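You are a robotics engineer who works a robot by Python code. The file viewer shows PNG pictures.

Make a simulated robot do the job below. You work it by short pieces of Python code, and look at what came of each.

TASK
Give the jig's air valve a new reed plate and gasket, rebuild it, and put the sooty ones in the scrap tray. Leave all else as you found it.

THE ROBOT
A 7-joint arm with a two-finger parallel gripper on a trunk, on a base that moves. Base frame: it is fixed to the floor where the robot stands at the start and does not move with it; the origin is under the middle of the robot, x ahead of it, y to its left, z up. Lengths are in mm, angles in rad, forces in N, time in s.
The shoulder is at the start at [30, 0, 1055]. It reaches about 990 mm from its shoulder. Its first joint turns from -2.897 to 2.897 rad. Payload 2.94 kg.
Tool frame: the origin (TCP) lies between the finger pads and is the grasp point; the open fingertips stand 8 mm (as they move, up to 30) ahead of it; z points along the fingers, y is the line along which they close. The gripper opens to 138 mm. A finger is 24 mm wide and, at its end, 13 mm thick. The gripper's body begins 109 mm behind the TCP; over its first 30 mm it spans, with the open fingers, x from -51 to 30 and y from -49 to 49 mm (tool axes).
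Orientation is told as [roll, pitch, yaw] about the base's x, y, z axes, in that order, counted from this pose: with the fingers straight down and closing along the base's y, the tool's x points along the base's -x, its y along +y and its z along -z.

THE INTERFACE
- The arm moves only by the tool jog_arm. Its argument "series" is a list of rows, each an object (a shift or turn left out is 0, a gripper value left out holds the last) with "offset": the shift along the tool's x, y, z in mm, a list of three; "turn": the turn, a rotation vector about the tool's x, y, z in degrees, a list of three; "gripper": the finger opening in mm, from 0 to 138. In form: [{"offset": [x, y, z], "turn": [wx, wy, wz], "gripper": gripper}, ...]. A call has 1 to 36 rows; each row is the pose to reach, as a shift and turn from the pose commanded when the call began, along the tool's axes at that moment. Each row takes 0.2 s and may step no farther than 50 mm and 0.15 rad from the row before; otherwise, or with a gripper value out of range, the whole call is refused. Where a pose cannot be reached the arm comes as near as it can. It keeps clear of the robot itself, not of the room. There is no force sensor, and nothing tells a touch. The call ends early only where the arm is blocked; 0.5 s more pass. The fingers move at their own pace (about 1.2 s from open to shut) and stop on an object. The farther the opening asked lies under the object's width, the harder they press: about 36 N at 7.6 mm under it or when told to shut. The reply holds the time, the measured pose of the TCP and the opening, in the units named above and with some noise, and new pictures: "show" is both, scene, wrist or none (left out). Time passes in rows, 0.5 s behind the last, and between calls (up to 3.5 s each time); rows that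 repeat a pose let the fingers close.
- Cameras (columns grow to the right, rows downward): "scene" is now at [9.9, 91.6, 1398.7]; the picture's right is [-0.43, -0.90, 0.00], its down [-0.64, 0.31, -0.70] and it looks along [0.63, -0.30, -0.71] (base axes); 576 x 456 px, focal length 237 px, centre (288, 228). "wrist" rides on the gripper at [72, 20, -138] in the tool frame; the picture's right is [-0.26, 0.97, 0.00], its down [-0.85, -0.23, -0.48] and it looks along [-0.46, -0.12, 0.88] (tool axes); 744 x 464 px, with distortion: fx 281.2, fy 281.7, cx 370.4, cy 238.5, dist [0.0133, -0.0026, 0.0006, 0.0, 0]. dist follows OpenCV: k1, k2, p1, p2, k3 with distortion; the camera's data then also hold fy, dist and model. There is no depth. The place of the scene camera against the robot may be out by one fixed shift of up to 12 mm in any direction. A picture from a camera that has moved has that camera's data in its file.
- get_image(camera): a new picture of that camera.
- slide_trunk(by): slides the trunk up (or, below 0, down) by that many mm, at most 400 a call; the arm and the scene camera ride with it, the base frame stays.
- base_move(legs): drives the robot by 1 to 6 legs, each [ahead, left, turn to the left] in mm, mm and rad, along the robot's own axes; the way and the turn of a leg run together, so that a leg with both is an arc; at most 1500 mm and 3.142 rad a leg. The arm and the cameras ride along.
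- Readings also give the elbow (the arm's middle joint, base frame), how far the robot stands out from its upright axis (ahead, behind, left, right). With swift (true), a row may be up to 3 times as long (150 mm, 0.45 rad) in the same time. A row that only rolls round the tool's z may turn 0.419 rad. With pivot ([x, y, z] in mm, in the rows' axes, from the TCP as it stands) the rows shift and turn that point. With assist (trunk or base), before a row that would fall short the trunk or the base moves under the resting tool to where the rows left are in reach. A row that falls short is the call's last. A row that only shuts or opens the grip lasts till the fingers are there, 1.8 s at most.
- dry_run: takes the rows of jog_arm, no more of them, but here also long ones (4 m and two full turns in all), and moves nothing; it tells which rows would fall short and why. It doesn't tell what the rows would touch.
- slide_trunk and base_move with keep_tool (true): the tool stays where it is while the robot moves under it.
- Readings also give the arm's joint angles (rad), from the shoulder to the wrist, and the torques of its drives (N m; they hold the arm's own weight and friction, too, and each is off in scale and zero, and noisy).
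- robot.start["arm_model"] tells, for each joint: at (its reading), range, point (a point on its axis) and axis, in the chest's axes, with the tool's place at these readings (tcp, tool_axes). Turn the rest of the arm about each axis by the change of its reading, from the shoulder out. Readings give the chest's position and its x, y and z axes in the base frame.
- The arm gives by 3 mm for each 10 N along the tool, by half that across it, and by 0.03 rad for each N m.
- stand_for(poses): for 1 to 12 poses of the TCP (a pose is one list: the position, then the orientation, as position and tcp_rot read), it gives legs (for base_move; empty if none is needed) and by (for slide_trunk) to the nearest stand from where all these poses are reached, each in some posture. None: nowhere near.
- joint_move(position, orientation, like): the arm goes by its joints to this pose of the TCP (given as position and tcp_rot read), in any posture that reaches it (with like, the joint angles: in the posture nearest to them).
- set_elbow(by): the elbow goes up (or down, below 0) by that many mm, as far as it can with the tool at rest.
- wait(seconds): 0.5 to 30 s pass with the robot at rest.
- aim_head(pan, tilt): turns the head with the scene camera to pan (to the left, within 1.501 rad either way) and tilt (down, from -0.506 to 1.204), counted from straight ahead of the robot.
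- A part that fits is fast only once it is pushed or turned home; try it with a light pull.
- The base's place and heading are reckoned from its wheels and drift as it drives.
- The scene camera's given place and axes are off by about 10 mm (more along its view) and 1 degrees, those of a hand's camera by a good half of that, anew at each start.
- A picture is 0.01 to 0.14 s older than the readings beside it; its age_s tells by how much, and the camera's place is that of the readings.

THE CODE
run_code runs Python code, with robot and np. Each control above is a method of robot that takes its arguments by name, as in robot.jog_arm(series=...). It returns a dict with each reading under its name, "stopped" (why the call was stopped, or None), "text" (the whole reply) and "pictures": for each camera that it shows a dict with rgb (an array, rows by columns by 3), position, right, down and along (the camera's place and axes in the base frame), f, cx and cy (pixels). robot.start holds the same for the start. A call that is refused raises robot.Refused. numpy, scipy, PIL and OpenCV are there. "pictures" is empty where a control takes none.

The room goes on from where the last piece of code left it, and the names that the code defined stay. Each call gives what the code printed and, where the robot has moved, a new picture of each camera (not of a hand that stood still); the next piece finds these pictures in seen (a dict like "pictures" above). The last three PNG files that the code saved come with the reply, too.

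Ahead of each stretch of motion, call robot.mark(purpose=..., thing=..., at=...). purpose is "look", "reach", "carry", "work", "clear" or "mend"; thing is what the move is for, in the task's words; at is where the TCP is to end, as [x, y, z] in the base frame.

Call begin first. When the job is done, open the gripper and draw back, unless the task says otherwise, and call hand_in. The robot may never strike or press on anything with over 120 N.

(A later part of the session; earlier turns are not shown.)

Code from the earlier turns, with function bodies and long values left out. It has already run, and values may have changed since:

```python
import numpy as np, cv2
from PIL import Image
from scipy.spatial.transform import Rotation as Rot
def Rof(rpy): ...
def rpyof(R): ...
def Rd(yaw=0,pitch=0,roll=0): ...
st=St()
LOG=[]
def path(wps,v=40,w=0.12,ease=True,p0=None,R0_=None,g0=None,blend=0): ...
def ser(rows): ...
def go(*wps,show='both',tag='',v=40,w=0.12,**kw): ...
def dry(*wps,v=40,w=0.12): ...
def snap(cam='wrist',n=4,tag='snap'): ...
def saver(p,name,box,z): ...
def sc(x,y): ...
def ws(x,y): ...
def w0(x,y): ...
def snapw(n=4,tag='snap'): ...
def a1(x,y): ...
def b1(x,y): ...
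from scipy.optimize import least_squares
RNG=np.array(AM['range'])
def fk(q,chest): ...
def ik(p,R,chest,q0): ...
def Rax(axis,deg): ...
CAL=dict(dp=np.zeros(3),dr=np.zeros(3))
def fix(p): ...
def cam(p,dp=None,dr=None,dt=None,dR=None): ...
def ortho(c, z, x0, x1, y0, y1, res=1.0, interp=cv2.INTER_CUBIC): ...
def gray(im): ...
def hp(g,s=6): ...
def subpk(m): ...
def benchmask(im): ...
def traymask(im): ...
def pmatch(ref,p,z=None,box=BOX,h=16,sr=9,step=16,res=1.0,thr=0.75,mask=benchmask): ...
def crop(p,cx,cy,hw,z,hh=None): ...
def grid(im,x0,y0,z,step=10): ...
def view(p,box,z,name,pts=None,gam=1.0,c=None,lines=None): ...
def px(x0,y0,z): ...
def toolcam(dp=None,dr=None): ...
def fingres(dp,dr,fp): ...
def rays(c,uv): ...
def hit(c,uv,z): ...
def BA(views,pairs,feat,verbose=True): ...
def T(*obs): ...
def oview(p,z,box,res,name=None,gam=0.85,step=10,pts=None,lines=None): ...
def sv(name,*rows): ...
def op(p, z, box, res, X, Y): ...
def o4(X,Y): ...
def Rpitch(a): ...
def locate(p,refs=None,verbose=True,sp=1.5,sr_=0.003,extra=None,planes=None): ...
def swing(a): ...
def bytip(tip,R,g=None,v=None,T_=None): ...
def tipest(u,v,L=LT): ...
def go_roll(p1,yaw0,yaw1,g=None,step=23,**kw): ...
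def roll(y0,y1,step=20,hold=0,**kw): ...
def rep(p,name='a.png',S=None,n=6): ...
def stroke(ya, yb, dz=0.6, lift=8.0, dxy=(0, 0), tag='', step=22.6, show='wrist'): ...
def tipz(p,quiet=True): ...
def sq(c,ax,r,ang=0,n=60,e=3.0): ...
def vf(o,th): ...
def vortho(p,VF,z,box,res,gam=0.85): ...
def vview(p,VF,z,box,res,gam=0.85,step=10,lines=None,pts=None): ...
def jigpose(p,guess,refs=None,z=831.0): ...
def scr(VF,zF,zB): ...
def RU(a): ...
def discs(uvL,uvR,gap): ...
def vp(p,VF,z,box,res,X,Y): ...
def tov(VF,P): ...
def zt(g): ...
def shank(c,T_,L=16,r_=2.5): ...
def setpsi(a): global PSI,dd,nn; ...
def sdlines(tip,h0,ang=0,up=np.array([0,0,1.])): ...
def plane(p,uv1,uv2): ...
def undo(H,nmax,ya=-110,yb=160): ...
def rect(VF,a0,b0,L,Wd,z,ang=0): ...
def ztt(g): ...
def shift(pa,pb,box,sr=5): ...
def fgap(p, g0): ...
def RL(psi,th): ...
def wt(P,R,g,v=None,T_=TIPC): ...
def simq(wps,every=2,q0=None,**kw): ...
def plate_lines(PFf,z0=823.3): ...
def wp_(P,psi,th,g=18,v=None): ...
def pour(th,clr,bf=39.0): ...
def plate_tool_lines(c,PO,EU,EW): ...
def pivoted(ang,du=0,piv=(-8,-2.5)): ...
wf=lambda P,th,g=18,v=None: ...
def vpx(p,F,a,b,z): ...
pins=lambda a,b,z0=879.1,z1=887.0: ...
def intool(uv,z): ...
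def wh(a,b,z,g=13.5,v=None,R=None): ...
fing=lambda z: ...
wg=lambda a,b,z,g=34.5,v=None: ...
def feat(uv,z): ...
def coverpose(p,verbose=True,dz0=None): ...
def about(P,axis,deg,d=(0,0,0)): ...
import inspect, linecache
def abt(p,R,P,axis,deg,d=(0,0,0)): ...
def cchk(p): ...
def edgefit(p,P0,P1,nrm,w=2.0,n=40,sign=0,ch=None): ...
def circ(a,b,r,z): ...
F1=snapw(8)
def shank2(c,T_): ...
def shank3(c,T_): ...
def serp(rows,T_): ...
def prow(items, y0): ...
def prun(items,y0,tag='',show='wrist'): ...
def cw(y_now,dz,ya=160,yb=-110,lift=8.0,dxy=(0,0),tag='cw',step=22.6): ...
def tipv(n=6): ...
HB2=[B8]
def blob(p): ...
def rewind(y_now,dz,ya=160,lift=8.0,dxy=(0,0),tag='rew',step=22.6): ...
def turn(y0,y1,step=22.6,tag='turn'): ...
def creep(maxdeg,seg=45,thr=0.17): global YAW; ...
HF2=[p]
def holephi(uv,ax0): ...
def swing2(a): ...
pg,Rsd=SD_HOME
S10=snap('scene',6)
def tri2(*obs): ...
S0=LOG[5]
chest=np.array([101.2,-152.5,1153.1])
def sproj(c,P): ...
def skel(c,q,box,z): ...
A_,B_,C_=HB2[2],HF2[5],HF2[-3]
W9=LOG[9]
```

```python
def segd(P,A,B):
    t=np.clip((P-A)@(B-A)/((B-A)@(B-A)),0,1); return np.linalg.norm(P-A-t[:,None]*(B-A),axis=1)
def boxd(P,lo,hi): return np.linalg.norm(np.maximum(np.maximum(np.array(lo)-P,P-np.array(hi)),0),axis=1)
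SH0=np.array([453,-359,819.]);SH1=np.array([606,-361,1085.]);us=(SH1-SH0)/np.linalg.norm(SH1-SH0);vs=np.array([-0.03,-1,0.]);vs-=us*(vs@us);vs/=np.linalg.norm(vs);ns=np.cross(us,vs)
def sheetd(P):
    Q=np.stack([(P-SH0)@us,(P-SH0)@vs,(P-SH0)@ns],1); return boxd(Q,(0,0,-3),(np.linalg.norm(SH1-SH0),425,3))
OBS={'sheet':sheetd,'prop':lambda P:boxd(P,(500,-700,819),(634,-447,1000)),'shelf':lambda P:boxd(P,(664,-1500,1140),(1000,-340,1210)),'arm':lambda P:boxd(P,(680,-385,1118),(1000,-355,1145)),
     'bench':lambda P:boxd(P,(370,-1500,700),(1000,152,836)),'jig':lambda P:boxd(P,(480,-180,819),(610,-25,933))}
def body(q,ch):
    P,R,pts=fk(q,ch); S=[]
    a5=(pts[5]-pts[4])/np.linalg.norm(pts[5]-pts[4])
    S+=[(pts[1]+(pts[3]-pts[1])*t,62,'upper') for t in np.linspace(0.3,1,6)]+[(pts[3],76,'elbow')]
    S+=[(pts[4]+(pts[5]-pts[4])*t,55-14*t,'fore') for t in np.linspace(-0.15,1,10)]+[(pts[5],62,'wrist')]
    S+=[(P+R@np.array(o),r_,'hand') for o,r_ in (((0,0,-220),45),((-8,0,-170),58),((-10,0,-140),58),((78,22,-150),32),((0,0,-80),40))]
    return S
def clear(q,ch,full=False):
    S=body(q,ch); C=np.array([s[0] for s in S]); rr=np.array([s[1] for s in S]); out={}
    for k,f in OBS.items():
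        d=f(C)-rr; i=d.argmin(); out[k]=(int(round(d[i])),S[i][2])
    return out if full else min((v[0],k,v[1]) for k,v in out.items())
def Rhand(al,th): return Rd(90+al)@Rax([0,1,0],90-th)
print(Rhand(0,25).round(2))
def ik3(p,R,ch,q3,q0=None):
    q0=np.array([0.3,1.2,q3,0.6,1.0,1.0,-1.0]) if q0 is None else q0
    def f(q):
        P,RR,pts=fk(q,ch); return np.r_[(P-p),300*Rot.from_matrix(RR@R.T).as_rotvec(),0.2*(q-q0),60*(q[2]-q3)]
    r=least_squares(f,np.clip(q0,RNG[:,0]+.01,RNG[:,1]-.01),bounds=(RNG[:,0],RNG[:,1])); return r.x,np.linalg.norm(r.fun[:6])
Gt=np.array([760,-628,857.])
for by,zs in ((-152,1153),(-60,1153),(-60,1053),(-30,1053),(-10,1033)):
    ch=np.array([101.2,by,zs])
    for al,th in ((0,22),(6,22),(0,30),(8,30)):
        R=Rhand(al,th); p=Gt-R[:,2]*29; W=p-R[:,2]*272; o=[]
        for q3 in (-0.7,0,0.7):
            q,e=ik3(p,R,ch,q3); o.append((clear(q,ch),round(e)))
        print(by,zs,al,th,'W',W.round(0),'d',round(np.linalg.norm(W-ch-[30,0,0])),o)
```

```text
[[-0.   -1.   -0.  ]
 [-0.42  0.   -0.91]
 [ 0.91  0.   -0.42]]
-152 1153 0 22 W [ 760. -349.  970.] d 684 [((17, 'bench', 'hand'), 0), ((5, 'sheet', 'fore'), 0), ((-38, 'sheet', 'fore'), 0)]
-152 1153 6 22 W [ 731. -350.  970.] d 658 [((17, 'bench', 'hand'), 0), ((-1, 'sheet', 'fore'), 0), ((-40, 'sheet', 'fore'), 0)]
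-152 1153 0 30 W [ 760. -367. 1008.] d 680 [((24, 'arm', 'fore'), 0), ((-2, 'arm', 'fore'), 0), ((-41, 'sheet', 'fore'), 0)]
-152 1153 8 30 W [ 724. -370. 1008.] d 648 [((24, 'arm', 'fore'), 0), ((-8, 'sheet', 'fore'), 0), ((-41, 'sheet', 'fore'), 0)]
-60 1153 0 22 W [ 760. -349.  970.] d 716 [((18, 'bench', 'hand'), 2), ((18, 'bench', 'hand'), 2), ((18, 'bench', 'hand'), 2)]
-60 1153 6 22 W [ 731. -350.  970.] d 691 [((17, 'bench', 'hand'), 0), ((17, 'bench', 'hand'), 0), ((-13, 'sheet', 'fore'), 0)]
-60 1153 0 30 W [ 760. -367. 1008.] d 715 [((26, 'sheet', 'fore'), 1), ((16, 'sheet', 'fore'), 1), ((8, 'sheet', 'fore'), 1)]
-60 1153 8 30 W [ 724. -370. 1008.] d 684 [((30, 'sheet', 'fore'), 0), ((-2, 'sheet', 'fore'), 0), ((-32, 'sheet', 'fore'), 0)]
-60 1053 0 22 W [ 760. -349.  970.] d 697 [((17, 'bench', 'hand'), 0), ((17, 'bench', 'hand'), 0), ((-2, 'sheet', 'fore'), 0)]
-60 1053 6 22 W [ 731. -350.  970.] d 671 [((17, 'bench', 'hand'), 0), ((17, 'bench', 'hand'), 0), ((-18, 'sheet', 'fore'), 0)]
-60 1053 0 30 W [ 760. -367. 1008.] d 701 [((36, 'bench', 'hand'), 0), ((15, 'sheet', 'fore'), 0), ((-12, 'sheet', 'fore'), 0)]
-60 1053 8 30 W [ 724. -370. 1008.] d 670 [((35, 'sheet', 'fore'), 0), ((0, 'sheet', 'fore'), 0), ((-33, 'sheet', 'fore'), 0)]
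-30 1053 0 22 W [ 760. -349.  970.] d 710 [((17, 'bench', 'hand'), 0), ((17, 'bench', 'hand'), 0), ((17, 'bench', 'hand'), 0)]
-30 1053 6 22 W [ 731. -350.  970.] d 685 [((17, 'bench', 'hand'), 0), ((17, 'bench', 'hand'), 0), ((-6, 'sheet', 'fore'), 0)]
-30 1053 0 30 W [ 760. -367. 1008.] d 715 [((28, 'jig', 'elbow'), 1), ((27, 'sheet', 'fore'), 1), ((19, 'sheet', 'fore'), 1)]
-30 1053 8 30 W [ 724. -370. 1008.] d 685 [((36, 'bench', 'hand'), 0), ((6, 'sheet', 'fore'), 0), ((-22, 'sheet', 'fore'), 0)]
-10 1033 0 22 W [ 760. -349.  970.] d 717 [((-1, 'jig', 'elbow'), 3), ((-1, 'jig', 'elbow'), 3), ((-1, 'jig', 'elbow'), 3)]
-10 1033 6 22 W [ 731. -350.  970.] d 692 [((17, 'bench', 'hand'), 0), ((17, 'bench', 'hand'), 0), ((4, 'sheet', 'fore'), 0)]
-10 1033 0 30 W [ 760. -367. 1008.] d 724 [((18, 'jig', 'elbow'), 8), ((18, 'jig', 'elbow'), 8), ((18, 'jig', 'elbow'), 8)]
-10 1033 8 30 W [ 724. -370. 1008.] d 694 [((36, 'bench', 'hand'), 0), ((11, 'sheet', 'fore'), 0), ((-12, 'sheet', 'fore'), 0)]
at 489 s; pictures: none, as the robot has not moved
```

```python
OBS['bench']=lambda P:np.minimum(boxd(P,(370,-1500,700),(1000,152,821)),boxd(P,(650,-287,819),(958,132,836)))
for by,zs in ((-152,1153),(-152,1053),(-100,1103),(-80,1053),(-60,1053)):
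    ch=np.array([101.2,by,zs])
    for al,th in ((-5,20),(0,20),(0,25),(5,20)):
        R=Rhand(al,th); p=Gt-R[:,2]*29; W=p-R[:,2]*272; o=[]
        for q3 in (-1.3,-0.9,-0.5,0):
            q,e=ik3(p,R,ch,q3); cf=clear(q,ch,True); o.append((cf['sheet'][0],min(cf['shelf'][0],cf['arm'][0]),cf['jig'][0],round(e)))
        print(by,zs,al,th,'d',round(np.linalg.norm(W-ch-[30,0,0])),'bench',cf['bench'][0],o)
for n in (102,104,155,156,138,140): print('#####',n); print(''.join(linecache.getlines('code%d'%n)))
```

```text
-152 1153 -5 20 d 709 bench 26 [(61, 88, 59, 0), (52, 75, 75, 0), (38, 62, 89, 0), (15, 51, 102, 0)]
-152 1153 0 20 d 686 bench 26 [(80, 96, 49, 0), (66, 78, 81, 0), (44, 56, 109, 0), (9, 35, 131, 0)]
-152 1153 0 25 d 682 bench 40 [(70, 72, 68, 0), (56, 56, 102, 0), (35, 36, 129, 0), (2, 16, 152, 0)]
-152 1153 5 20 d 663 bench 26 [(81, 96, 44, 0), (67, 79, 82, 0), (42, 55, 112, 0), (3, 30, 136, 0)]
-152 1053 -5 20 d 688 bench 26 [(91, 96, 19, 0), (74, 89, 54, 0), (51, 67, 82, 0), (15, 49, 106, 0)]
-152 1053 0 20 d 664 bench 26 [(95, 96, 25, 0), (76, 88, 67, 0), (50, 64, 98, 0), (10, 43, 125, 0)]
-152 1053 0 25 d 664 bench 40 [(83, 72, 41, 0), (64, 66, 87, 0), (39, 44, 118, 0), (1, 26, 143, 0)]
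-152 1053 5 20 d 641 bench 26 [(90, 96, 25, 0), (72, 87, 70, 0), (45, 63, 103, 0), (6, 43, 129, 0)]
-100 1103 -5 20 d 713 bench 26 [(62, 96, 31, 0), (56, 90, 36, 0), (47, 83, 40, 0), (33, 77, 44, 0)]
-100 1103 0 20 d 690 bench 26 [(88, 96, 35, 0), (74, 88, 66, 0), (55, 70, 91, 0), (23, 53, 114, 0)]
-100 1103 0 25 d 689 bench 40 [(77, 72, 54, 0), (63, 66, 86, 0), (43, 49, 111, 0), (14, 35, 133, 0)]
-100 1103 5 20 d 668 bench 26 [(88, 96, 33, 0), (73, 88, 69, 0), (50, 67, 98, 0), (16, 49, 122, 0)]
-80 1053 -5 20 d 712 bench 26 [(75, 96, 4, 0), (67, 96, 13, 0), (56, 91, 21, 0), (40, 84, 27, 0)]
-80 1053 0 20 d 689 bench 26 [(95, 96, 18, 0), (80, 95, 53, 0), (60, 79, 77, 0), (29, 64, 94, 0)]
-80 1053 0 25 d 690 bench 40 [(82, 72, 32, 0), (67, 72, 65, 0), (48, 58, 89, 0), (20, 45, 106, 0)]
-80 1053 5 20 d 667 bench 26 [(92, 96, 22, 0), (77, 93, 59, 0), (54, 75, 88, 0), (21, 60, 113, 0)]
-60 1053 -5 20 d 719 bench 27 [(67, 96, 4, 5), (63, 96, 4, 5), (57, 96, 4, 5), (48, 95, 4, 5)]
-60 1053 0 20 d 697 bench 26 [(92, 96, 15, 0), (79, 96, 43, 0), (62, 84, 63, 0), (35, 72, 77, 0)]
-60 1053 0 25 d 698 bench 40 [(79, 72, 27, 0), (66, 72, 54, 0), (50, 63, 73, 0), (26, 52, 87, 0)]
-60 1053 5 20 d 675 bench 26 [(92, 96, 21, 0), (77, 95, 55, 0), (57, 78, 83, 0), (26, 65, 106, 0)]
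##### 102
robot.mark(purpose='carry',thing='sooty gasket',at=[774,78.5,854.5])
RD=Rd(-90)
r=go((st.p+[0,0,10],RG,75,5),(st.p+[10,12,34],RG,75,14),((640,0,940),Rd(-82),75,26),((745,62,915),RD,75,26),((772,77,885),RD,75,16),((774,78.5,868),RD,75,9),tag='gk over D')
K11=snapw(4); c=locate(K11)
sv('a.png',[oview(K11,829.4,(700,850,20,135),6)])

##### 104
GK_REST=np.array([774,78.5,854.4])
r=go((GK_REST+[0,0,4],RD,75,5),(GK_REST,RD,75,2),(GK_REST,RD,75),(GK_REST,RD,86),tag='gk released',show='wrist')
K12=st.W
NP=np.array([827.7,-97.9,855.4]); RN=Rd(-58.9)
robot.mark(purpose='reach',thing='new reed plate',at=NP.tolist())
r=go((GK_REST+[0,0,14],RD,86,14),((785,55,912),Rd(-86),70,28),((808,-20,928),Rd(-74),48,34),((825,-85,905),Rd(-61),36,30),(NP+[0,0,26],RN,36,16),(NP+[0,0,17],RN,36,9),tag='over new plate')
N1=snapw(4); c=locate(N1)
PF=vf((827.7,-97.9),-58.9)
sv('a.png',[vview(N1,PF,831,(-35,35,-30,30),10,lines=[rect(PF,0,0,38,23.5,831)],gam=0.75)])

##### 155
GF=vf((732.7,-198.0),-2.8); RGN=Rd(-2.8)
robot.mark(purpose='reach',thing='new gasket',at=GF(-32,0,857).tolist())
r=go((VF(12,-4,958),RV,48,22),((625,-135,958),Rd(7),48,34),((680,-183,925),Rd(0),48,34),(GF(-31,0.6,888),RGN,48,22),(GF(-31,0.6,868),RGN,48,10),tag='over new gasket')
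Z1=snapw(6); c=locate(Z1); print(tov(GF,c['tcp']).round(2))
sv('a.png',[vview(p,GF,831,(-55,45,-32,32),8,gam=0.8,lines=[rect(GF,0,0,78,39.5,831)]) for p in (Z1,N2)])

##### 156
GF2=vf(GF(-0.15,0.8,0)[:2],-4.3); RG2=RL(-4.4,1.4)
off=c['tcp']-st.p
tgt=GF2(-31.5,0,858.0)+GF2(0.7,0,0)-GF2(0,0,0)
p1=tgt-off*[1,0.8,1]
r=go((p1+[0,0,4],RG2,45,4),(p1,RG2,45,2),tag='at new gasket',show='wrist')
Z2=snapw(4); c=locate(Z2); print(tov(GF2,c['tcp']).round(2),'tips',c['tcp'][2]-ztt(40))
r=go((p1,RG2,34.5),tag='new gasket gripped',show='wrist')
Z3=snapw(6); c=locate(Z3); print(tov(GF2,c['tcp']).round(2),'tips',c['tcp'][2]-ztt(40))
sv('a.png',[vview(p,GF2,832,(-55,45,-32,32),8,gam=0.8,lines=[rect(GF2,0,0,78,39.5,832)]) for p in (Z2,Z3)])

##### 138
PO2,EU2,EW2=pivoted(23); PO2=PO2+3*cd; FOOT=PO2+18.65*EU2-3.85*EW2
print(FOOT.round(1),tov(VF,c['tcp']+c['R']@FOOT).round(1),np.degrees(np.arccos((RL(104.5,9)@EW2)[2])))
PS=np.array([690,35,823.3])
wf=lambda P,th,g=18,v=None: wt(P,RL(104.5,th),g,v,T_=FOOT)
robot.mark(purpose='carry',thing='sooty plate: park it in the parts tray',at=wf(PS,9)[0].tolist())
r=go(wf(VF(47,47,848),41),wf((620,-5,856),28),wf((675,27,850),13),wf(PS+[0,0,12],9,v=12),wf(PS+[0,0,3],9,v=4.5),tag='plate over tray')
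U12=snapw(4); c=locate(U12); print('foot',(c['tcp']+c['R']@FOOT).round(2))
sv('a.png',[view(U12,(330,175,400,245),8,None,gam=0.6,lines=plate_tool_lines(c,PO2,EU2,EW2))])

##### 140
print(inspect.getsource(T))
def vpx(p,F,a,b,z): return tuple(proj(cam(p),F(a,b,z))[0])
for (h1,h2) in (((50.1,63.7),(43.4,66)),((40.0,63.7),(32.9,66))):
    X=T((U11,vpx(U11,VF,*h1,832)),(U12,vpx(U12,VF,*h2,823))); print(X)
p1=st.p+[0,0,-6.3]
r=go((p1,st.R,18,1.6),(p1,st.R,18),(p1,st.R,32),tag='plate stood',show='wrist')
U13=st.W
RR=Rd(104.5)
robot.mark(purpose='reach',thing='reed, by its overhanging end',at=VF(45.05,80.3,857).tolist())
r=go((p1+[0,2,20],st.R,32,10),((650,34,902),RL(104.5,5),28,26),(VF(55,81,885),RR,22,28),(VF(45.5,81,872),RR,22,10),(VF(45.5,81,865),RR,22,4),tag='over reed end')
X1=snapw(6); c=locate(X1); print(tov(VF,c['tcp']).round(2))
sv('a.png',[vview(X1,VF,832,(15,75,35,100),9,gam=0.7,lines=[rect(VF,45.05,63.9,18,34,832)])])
at 489 s; pictures: none, as the robot has not moved
```

```python
sv('a.png',[oview(p,831,(660,850,0,140),4) for p in (HF2[0],HB2[1],F1)])
for p in (HF2[0],HB2[1],F1): print(cam(p)['position'].round(0))
q_now=np.array(st.last['joint angles'])
Rin=Rhand(0,22)
for nm,p,R in (('gk hover',np.array([774,77.5,880.]),Rd(0)),('gk',np.array([774,77.5,854.]),Rd(0)),('pl',np.array([689,34,875.]),Rd(104.5)),('pre',np.array([760,-380,920.]),Rin),('in',Gt-Rin[:,2]*29,Rin)):
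    for q3 in (-0.5,-1.0):
        q,e=ik3(p,R,chest,q3,np.array([-0.6,1.2,q3,0.9,0.8,1.0,-0.5])); print(nm,q.round(2),round(e,1),'elbow',fk(q,chest)[2][3].round(0),clear(q,chest))
```

```text
[ 563. -141. 1208.]
[ 606.  -18. 1204.]
[ 677. -122. 1011.]
gk hover [-0.52  1.23 -0.5   0.78  0.5   1.22  0.16] 0.0 elbow [ 442.    8. 1245.] (84, 'bench', 'hand')
gk hover [-0.66  1.36 -1.    0.78  1.    1.35  0.01] 0.0 elbow [ 429.   44. 1211.] (84, 'bench', 'hand')
gk [-0.52  1.27 -0.5   0.77  0.52  1.18  0.15] 0.0 elbow [ 445.   10. 1230.] (58, 'bench', 'hand')
gk [-0.66  1.4  -1.    0.77  1.03  1.32  0.01] 0.0 elbow [ 431.   45. 1196.] (58, 'bench', 'hand')
pl [-0.63  0.96 -0.5   1.39  0.52  0.92 -1.83] 0.0 elbow [ 393.   18. 1335.] (61, 'jig', 'hand')
pl [-0.89  1.17 -1.    1.39  1.02  1.14 -2.09] 0.0 elbow [ 368.   91. 1278.] (61, 'jig', 'hand')
pre [-0.29  1.3  -0.5   1.09 -0.79  1.12 -0.98] 0.0 elbow [ 476.  -66. 1220.] (69, 'bench', 'hand')
pre [-0.49  1.49 -1.    1.09 -0.19  0.99 -1.27] 0.0 elbow [ 462.   -7. 1164.] (69, 'bench', 'hand')
in [ 0.12  1.51 -0.5   0.77 -0.9   0.93 -1.09] 0.0 elbow [ 488. -211. 1145.] (32, 'bench', 'hand')
in [-0.03  1.64 -1.    0.77 -0.26  0.82 -1.31] 0.0 elbow [ 489. -172. 1108.] (32, 'bench', 'hand')
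at 489 s; pictures: a.png
```

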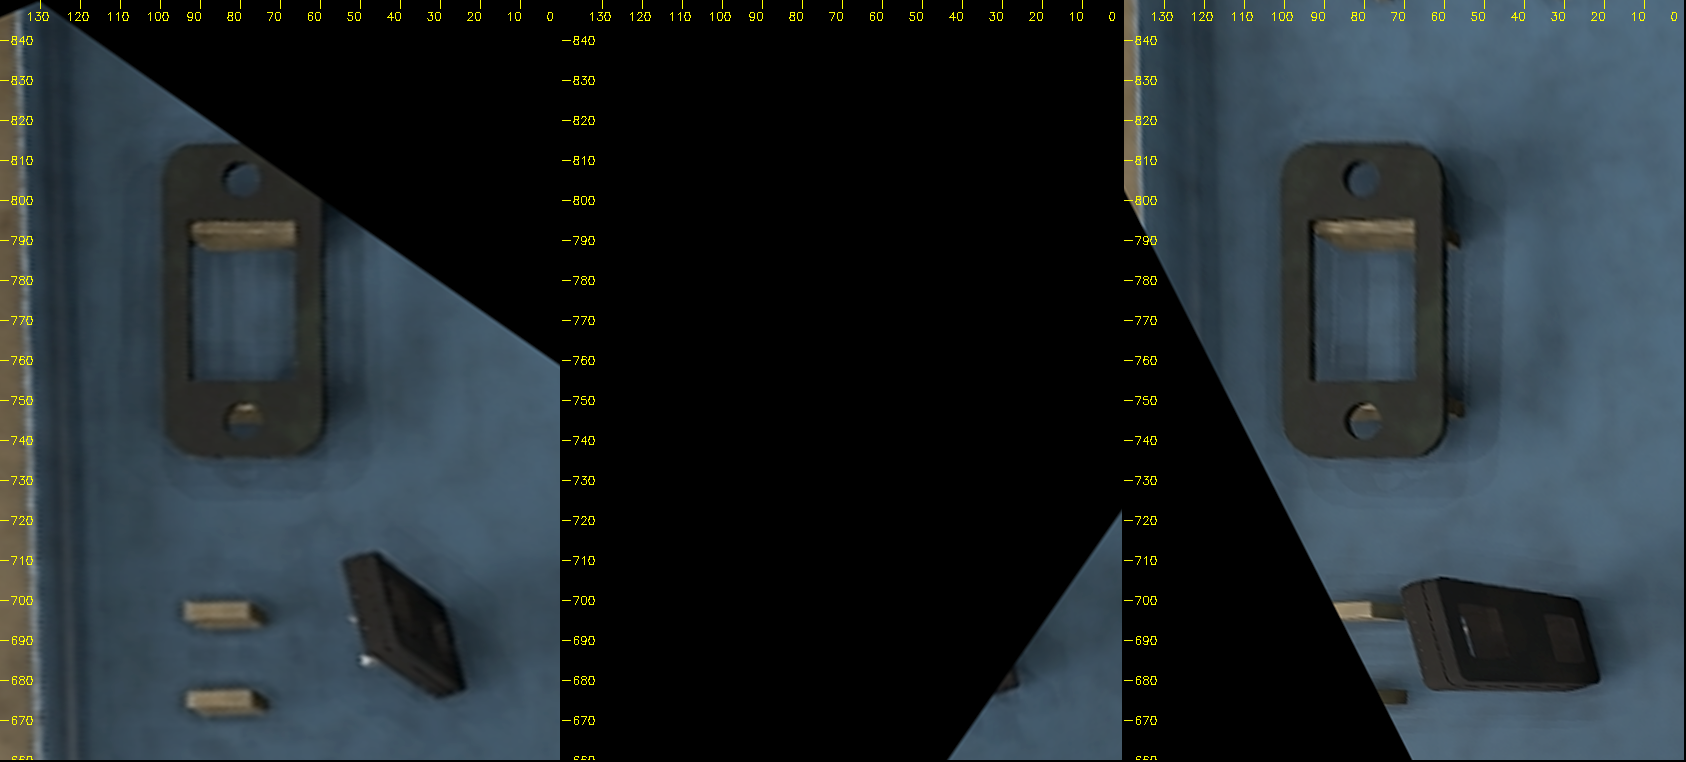

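```python
pa=st.p-Rsd[:,2]*40+[-20,10,25]; Ra=Rax([0,1,0],-12)@Rd(85)
qa,e=ik3(pa,Ra,chest,0.75,q_now); print(pa,qa.round(2),e)
pb=np.array([773,79.5,945.]); Rb=Rd(0)
qb,e=ik3(pb,Rb,chest,-1.0,np.array([-0.66,1.3,-1,0.8,1,1.4,0])); print(qb.round(2),e)
for t in np.linspace(0,1,7):
    q=qa+(qb-qa)*t; P,R,pts=fk(q,chest); print(round(t,2),P.round(0),'tilt',round(np.degrees(np.arccos(-R[2,2]))),'elbow',pts[3].round(0),clear(q,chest))
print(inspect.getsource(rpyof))
```

```text
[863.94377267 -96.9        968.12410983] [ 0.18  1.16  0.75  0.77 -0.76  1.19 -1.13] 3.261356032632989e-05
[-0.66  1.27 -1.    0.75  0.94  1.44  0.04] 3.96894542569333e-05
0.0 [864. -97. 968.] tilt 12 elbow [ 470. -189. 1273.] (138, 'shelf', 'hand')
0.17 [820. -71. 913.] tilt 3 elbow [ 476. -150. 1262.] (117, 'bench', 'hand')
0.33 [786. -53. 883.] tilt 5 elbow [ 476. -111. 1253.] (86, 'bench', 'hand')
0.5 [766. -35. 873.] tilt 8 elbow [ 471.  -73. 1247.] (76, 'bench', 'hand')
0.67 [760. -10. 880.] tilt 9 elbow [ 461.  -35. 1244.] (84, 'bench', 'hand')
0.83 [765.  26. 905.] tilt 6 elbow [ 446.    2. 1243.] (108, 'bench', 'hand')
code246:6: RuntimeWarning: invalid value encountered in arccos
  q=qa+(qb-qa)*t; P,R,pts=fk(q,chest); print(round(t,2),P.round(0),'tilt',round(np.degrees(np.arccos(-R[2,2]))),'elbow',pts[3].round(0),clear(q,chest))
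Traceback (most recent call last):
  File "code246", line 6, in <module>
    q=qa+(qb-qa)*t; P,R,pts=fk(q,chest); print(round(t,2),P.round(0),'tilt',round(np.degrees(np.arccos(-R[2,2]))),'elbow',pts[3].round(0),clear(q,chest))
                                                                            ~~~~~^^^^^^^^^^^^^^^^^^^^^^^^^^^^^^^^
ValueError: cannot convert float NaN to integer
at 489 s; pictures: none, as the robot has not moved
```

```python
def jsim(qa,qb,n=9):
    o=[]
    for t in np.linspace(0,1,n):
        q=qa+(qb-qa)*t; P,R,pts=fk(q,chest); o.append((P,clear(q,chest)))
    return min(p[2] for p,c in o),min(c for p,c in o),[p.round(0).tolist() for p,c in o]
def jmove(p,R,q,tag=''):
    r=robot.joint_move(position=[float(x) for x in p],orientation=[float(x) for x in rpyof(R)],like=[float(x) for x in q]); st.last=r
    st.p=np.array(p,float); st.R=R.copy()
    if r['stopped']: print('STOPPED',r['text']); st.p=np.array(r['position'],float); st.R=Rof(r['tcp_rot'])
    print('t',r['t'],'pos',r['position'],'err',(np.array(r['position'])-st.p).round(1),'q',r['joint angles'],'elbow',r['elbow']); return r
robot.mark(purpose='reach',thing='sooty gasket',at=[772,78.3,854.5])
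r=go((np.array([865,-95,945.]),Rax([0,1,0],-12)@Rd(78),50),(np.array([810,-20,965.]),Rax([0,1,0],-3)@Rd(30),50),w=0.14,show='none')
qa=np.array(r['joint angles'])
pb=np.array([773,79.5,930.]); Rb=Rd(0)
qb,e=ik3(pb,Rb,chest,-0.9,np.array([-0.66,1.3,-1,0.8,1,1.4,0])); print(qb.round(2),e)
zmin,cl,pp=jsim(qa,qb); print(zmin,cl,pp)
if zmin>885 and cl[0]>40:
    r=jmove(pb,Rb,qb)
    r=go((np.array([773,79.5,885.]),Rb,50,25),(np.array([773,79.5,868.]),Rb,50,17),tag='over sooty gasket')
    Y1=snapw(6); c=locate(Y1)
    sv('a.png',[oview(Y1,832,(720,830,30,130),7)])
```

```text
t 491.6 pos [808.8, -22.4, 966.3] err [-1.2 -2.4  1.3] rot [-1.7 -2.5 29.9] rerr [-0.21  0.04 -0.13] gap 50.0 
  q [0.061, 1.147, 0.73, 0.792, -0.695, 1.328, -0.073] tq [-0.38, -24.4, 4.51, -5.03, -0.07, -0.03, 0.0] log 530
[-0.64  1.25 -0.9   0.77  0.86  1.38  0.06] 3.184509380681507e-05
877.4852308864689 (80, 'bench', 'hand') [[809.0, -21.0, 964.0], [783.0, -10.0, 928.0], [762.0, -3.0, 902.0], [748.0, 2.0, 885.0], [741.0, 9.0, 877.0], [742.0, 18.0, 878.0], [748.0, 32.0, 887.0], [760.0, 52.0, 904.0], [773.0, 79.0, 930.0]]
at 492 s; pictures: scene, wrist
```

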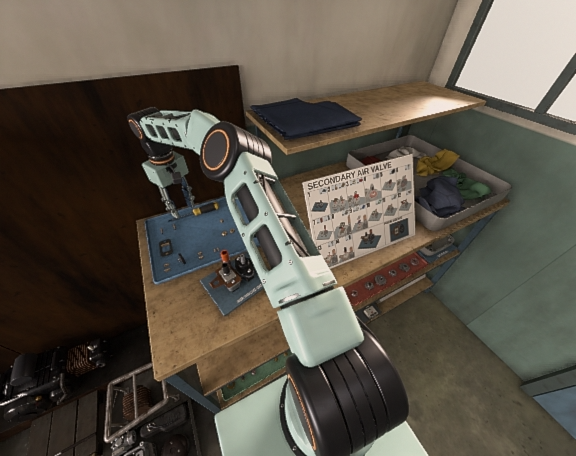

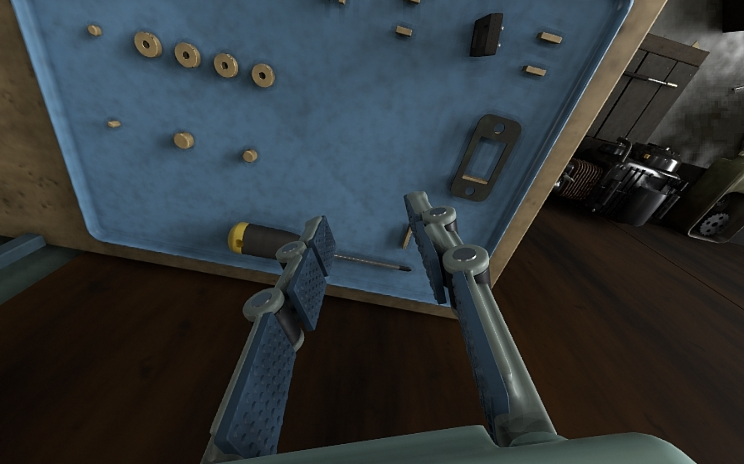

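```python
pm=np.array([790,35,955.]); Rm=Rd(13)
qm,e=ik3(pm,Rm,chest,-0.1,qa); pb=np.array([773,79.5,925.]); qb,e2=ik3(pb,Rb,chest,-0.95,qb)
s1=jsim(qa,qm); s2=jsim(qm,qb); print(qm.round(2),s1[:2],s2[:2],e,e2)
if min(s1[0],s2[0])>905:
    r=jmove(pm,Rm,qm); r=jmove(pb,Rb,qb)
    r=go((np.array([773,79.5,885.]),Rb,50,22),(np.array([773,79.5,868.]),Rb,50,17),tag='over sooty gasket')
    Y1=snapw(6); c=locate(Y1)
    sv('a.png',[oview(Y1,832,(720,830,30,130),7)])
```

```text
[-0.31  1.11 -0.1   0.72  0.09  1.32  0.02] (np.float64(939.9969210643626), (144, 'bench', 'hand')) (np.float64(917.466675154341), (121, 'bench', 'hand')) 8.942615893729642e-05 8.544967999752722e-06
t 493.8 pos [791.1, 33.6, 954.9] err [ 1.1 -1.4 -0.1] q [-0.314, 1.114, -0.106, 0.716, 0.105, 1.314, 0.01] elbow [453.3, -50.7, 1283.7]
t 495.8 pos [773.0, 79.1, 924.7] err [ 0.  -0.4 -0.3] q [-0.648, 1.281, -0.941, 0.759, 0.909, 1.391, 0.04] elbow [427.8, 36.6, 1240.8]
t 496.9 pos [773.6, 80.8, 868.9] err [0.6 1.3 0.9] rot [0.1 0.3 0.2] rerr [0.06 0.29 0.23] gap 50.0 
  q [-0.635, 1.356, -0.897, 0.756, 0.916, 1.307, 0.04] tq [0.09, -24.56, -3.5, -3.71, 0.07, -0.04, 0.02] log 532
snap wrist log 533 None
locate n 351 res px 0.14 tcp [773.97  81.17 867.62] vs cmd [ 0.97  1.67 -0.38] rot vs cmd [0.14 0.48 0.22] dt [ 1.6  1.3 -0.6] sd [0.15 0.21 0.31]
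at 497 s; pictures: scene, wrist, a.png
```

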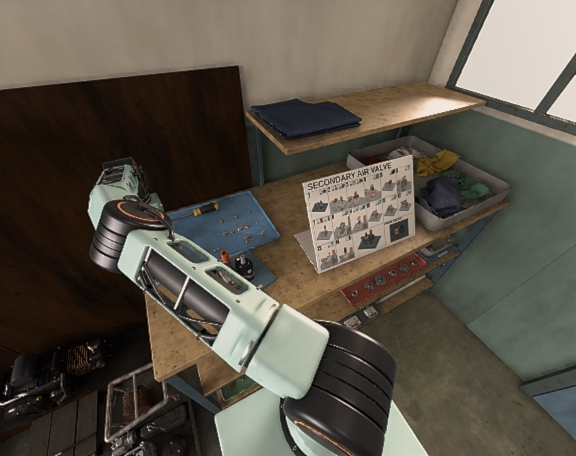

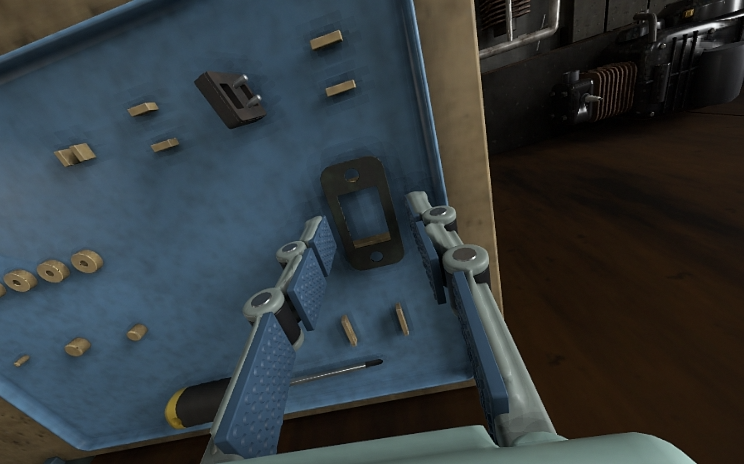

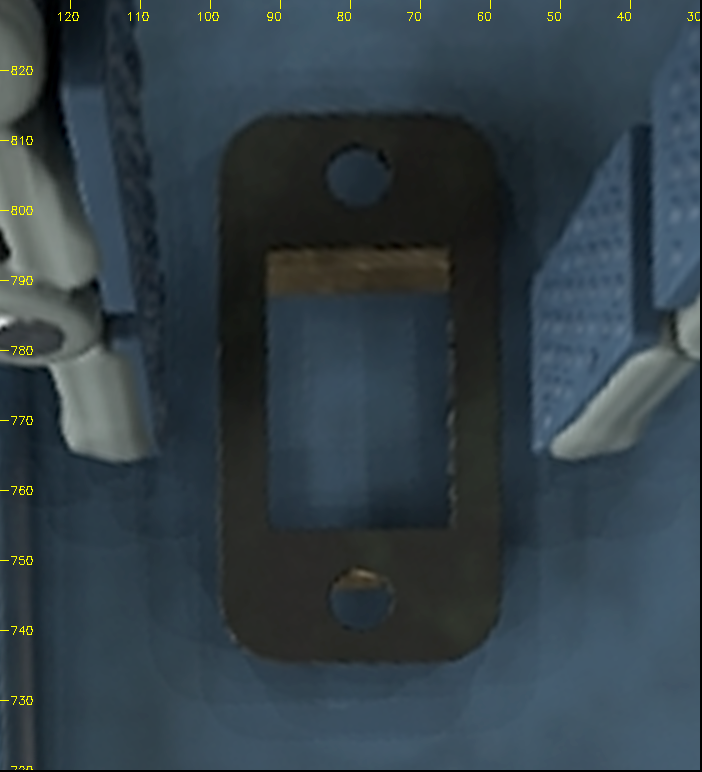

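```python
p1=st.p+[-0.5,-2.6,-12.9]
r=go((p1+[0,0,4.5],Rb,50,9),(p1,Rb,50,4.5),(p1,Rb,50),(p1,Rb,33),tag='sooty gasket gripped',show='wrist')
Y2=snapw(4); c=locate(Y2); gz=c['tcp'][2]
robot.mark(purpose='carry',thing='sooty gasket to the scrap tray',at=(Gt-Rin[:,2]*25).tolist())
r=go((p1+[0,0,8],Rb,33,5),(p1+[0,-4,35],Rb,33,15),tag='sooty gasket lifted',show='wrist')
Y3=snapw(4); c=locate(Y3)
print(shift(Y2,Y3,(335,165,395,200),5))
sv('a.png',[view(p,(300,150,440,300),5,None,gam=0.7) for p in (Y2,Y3)])
GKT=np.array([-1.0,0,gz-831.4]); print(GKT)
```

```text
t 498.4 pos [772.4, 76.5, 855.9] err [-0.1 -0.4  0.8] rot [-0.1 -0.2  0.1] rerr [-0.11 -0.17  0.06] gap 39.4 
  q [-0.648, 1.361, -0.888, 0.791, 0.916, 1.269, 0.026] tq [0.69, -24.52, -3.96, -4.04, 0.0, 0.05, 0.0] log 534
snap wrist log 535 None
locate n 348 res px 0.16 tcp [772.42  78.79 855.01] vs cmd [-0.08  1.89 -0.09] rot vs cmd [-0.05  0.01  0.26] dt [1.1 2.4 0.3] sd [0.14 0.21 0.3 ]
t 499.6 pos [771.6, 72.3, 891.5] err [-0.9 -0.6  1.4] rot [-0.1 -0.3  0.1] rerr [-0.06 -0.29  0.06] gap 39.4 
  q [-0.653, 1.299, -0.895, 0.82, 0.89, 1.306, 0.014] tq [0.47, -24.42, -3.97, -4.01, -0.08, 0.12, 0.06] log 536
snap wrist log 537 None
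locate n 448 res px 0.13 tcp [771.71  73.98 890.42] vs cmd [-0.79  1.08  0.32] rot vs cmd [ 0.05 -0.17  0.27] dt [ 1.9  0.4 -0.6] sd [0.18 0.19 0.37]
(np.float32(-0.09), np.float32(-0.29), 0.68)
[-1.          0.         23.61205212]
at 500 s; pictures: scene, wrist, a.png
```

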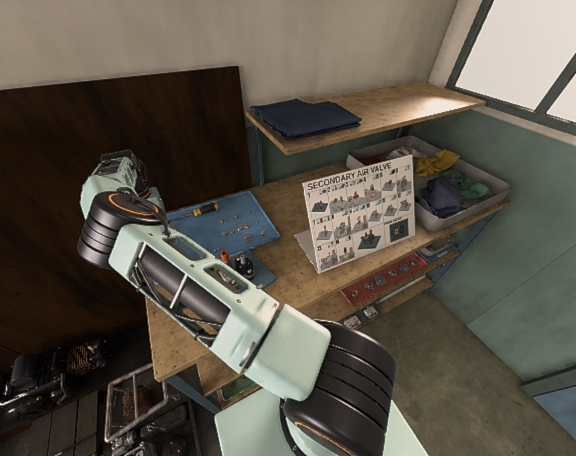

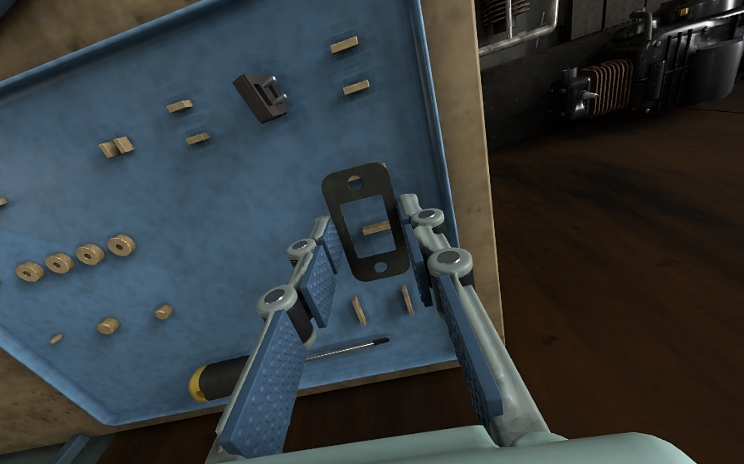

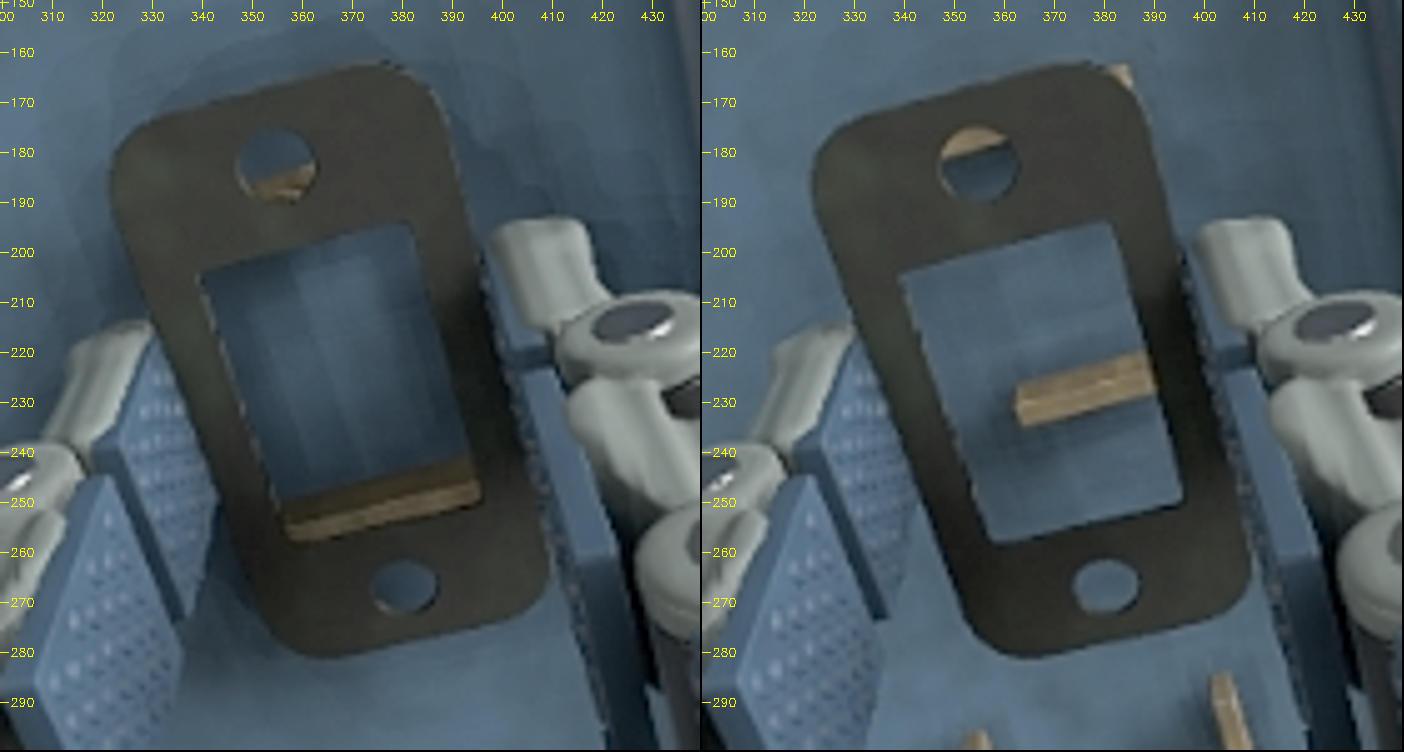

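```python
GKT=np.array([-2.2,0,23.6])
def Rh(yaw,pit): return Rd(yaw)@Rax([0,1,0],pit)
def simc(wps,q3=None,**kw):
    q=np.array(st.last['joint angles']); q3=q[2] if q3 is None else q3; worst={}
    for p,R,g in path(wps,**kw):
        q,e=ik3(p,R,chest,q3,q)
        for k,v in clear(q,chest,True).items():
            if k not in worst or v[0]<worst[k][0]: worst[k]=v
        if e>1: print('reach',p,e)
    print('q end',q.round(2),worst); return q
WIN=[(np.array([770,20,925.]),Rh(25,8)),(np.array([765,-110,935.]),Rh(62,30)),(np.array([762,-260,928.]),Rh(84,54)),(np.array([760,-400,915.]),Rin)]
wps=[(p,R,33) for p,R in WIN]
simc(wps,w=0.14); dry(*wps,w=0.14)
r=go(*wps,w=0.14,tag='gasket at gap')
print(clear(np.array(r['joint angles']),chest,True))
Y4=snapw(6); c=locate(Y4,planes=[(CAL['zs'][0],(650,950,-800,-300),lambda *a,**k: benchmask(*a,**k),0.7)],refs=[A_,B_]) if False else cam(Y4)
TR=np.array([[715.6,-587.5,844.2],[815.7,-609,844.2],[793.1,-737.1,844.2],[693,-715.6,844.2],[715.6,-587.5,844.2]])
view(Y4,(220,40,520,300),4,'a.png',gam=0.8,lines=[TR]);
```

```text
reach [767.5 -45.  930. ] 3.0759935265043423
reach [766.66666667 -66.66666667 931.66666667] 4.535163848059687
reach [765.83333333 -88.33333333 933.33333333] 4.374505145307875
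reach [ 765. -110.  935.] 2.527280158872175
reach [ 763.8 -170.   932.2] 7.1620034140922835
reach [ 763.2 -200.   930.8] 14.866490248918604
reach [ 762.6 -230.   929.4] 23.665447731525155
reach [ 762. -260.  928.] 33.33268048978479
reach [ 761.5  -295.    924.75] 38.86955303288248
reach [ 761.  -330.   921.5] 43.598475722011095
reach [ 760.5  -365.    918.25] 47.39037030036706
reach [ 760. -400.  915.] 50.11053918905927
q end [-0.02  1.77 -0.89  0.03 -0.3   1.59 -1.36] {'sheet': (135, 'elbow'), 'prop': (170, 'hand'), 'shelf': (87, 'hand'), 'arm': (77, 'hand'), 'bench': (53, 'hand'), 'jig': (51, 'elbow')}
would fall short: row 7, 8, 9, 10 (row 7: the arm is stretched; short by 8.0 mm and 0.052 rad; another posture of the arm reaches the last pose; with assist the robot looks for a place from which the rows are in reach)
t 501.5 pos [766.0, -35.4, 929.7] err [  6.  364.6  14.7] rot [-2.  17.2 39.6] rerr [ 46.65 -23.66 -45.53] gap 39.4 
  q [-0.351, 1.452, -0.942, 0.248, 0.747, 1.778, -0.567] tq [0.18, -25.96, -0.7, -3.61, -0.41, 0.41, -0.02] log 539
{'sheet': (266, 'elbow'), 'prop': (354, 'elbow'), 'shelf': (264, 'elbow'), 'arm': (287, 'elbow'), 'bench': (127, 'hand'), 'jig': (146, 'hand')}
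snap wrist log 540 None
at 501 s; pictures: scene, wrist, a.png
```

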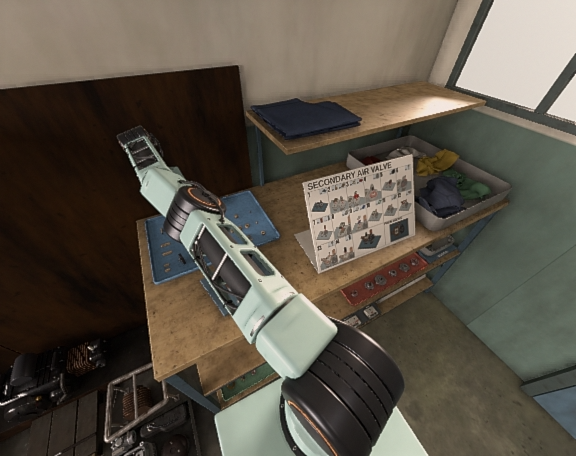

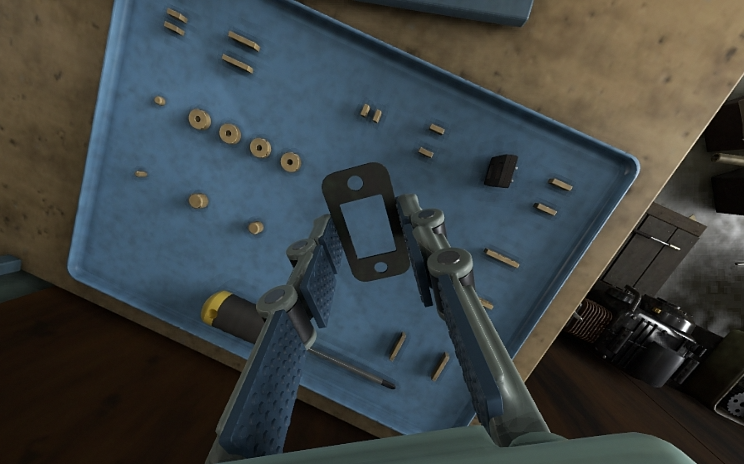

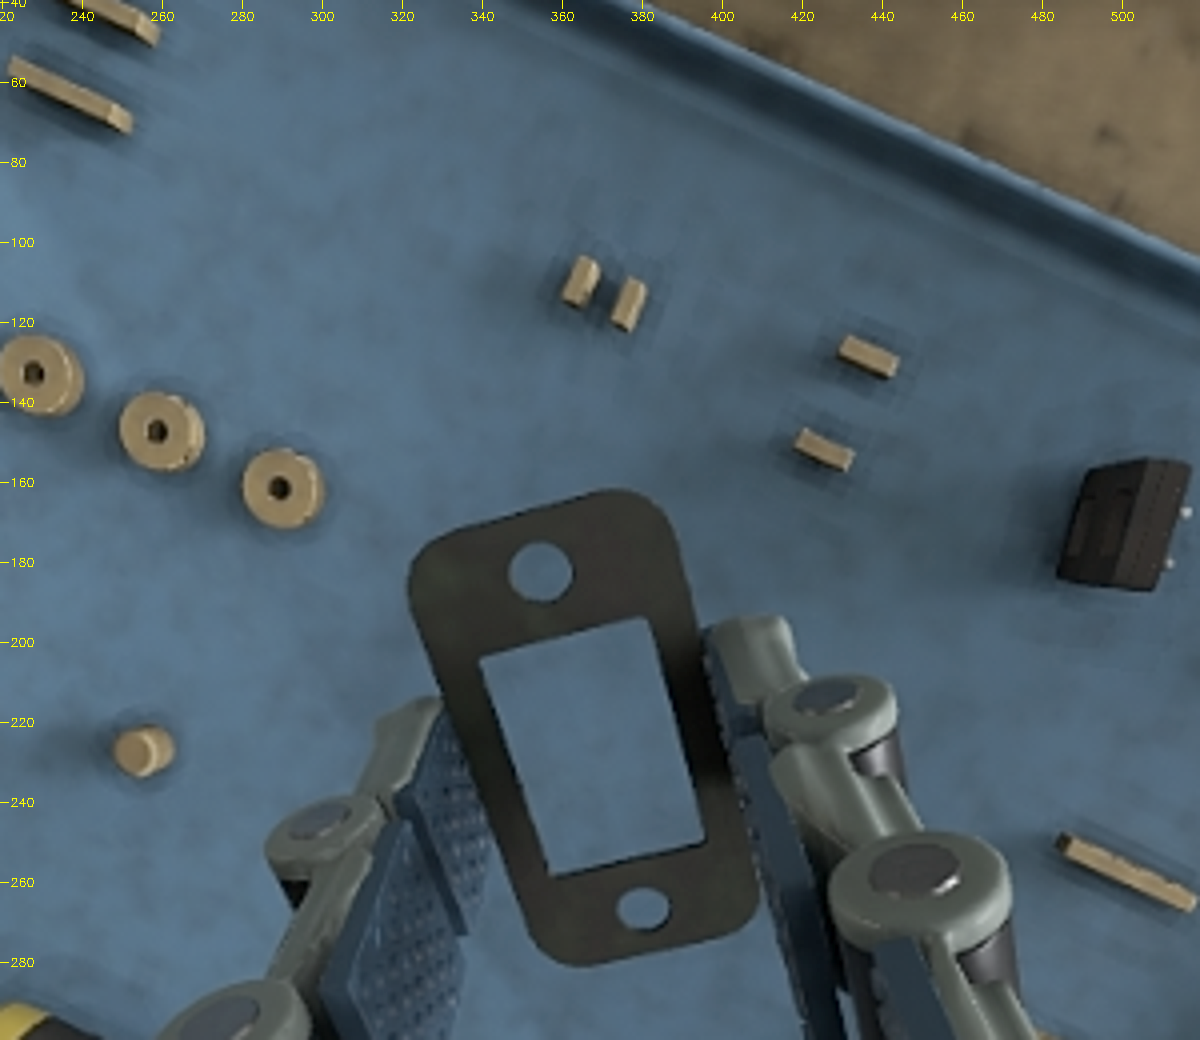

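```python
print(st.last['text'][:600])
g_=robot.get_image(camera='scene')
st.p=np.array(st.last['position'],float)+[0,0,-0.5]; st.R=Rof(st.last['tcp_rot']); st.g=33
def Rh(yaw,pit): return Rax([1,0,0],-pit)@Rd(yaw)
WIN=[(np.array([752,-110,932.]),Rh(58,26)),(np.array([756,-260,928.]),Rh(82,52)),(np.array([760,-400,915.]),Rin)]
wps=[(p,R,33) for p,R in WIN]
simc(wps,w=0.14); txt=robot.dry_run(series=ser(path(wps,w=0.14)))['text']; print(txt)
```

```text
t: 501.5
position: [766.0, -35.4, 929.7]
tcp_rot: [-0.035, 0.3, 0.692]
finger_gap: 39.4
joint angles: [-0.351, 1.452, -0.942, 0.248, 0.747, 1.778, -0.567]
joint torques: [0.18, -25.96, -0.7, -3.61, -0.41, 0.41, -0.02]
elbow: [476.6, -56.5, 1179.9]
out of reach, approached as far as the arm can: row 7 (row 7: the arm is stretched; short by 10.0 mm and 0.07 rad)
joints allow a turn about the tool's z of: [3.491, -2.443]
trunk travel left (down, up): [-375.0, 79.0]
robot x, y, heading: [101.8, -150.9, -0.005]
stands out: [766.0, 283.0, 283.0, 283.0]
chest position: [100.9, -152.8, 1155.8]
chest a
q end [-0.44  1.47 -0.94  1.08 -0.28  0.96 -1.23] {'sheet': (121, 'hand'), 'prop': (135, 'hand'), 'shelf': (77, 'hand'), 'arm': (67, 'hand'), 'bench': (64, 'hand'), 'jig': (101, 'hand')}
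every row is in reach
at 501 s; pictures: scene, wrist
```

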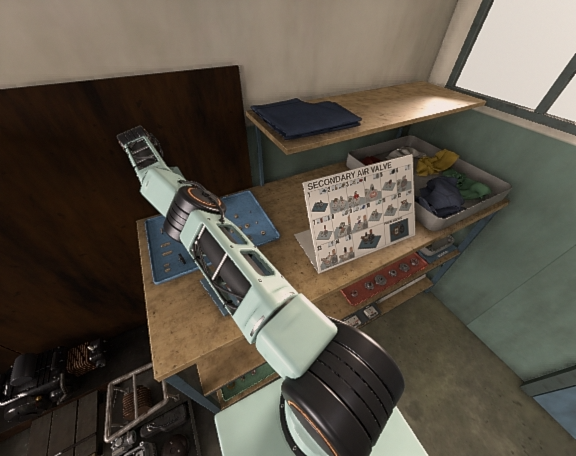

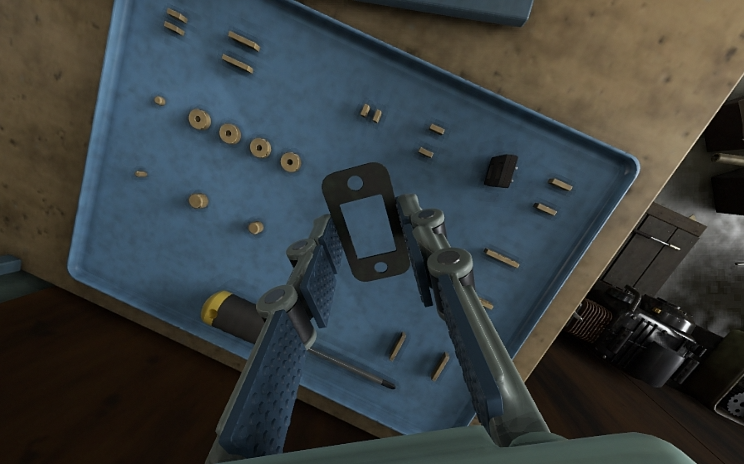

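```python
r=go(*wps[:2],w=0.14,show='none')
e=np.array(r['position'])-st.p; re_=np.degrees(Rot.from_matrix(Rof(r['tcp_rot'])@st.R.T).magnitude())
if np.linalg.norm(e)>5 or re_>1: print('rebase'); st.p=np.array(r['position'],float); st.R=Rof(r['tcp_rot'])
if 'out of reach' not in r['text'] and not r['stopped']:
    r=go(wps[2],w=0.14,tag='gasket at gap')
    print(clear(np.array(r['joint angles']),chest,True))
    Y4=snapw(6); c=cam(Y4)
    view(Y4,(220,40,520,300),4,'a.png',gam=0.8,lines=[TR]);
```

```text
t 503.6 pos [758.1, -259.3, 929.4] err [2.1 0.7 1.4] rot [-10.5  51.   76.9] rerr [ 0.23 -0.34  0.15] gap 39.4 
  q [-0.665, 1.41, -1.124, 1.121, 0.243, 1.087, -1.384] tq [0.37, -21.39, -7.34, -1.19, -1.34, 0.03, 0.05] log 540
t 504.9 pos [762.9, -401.5, 912.7] err [ 2.9 -1.5 -2.3] rot [-0.3 67.7 89.7] rerr [ 0.33 -0.11 -0.01] gap 39.4 
  q [-0.506, 1.634, -1.236, 1.058, 0.143, 0.955, -1.44] tq [0.05, -22.19, -7.44, 0.82, -1.31, 0.22, 0.0] log 542
{'sheet': (124, 'hand'), 'prop': (136, 'hand'), 'shelf': (80, 'hand'), 'arm': (69, 'hand'), 'bench': (59, 'hand'), 'jig': (81, 'fore')}
snap wrist log 543 None
at 505 s; pictures: scene, wrist, a.png
```

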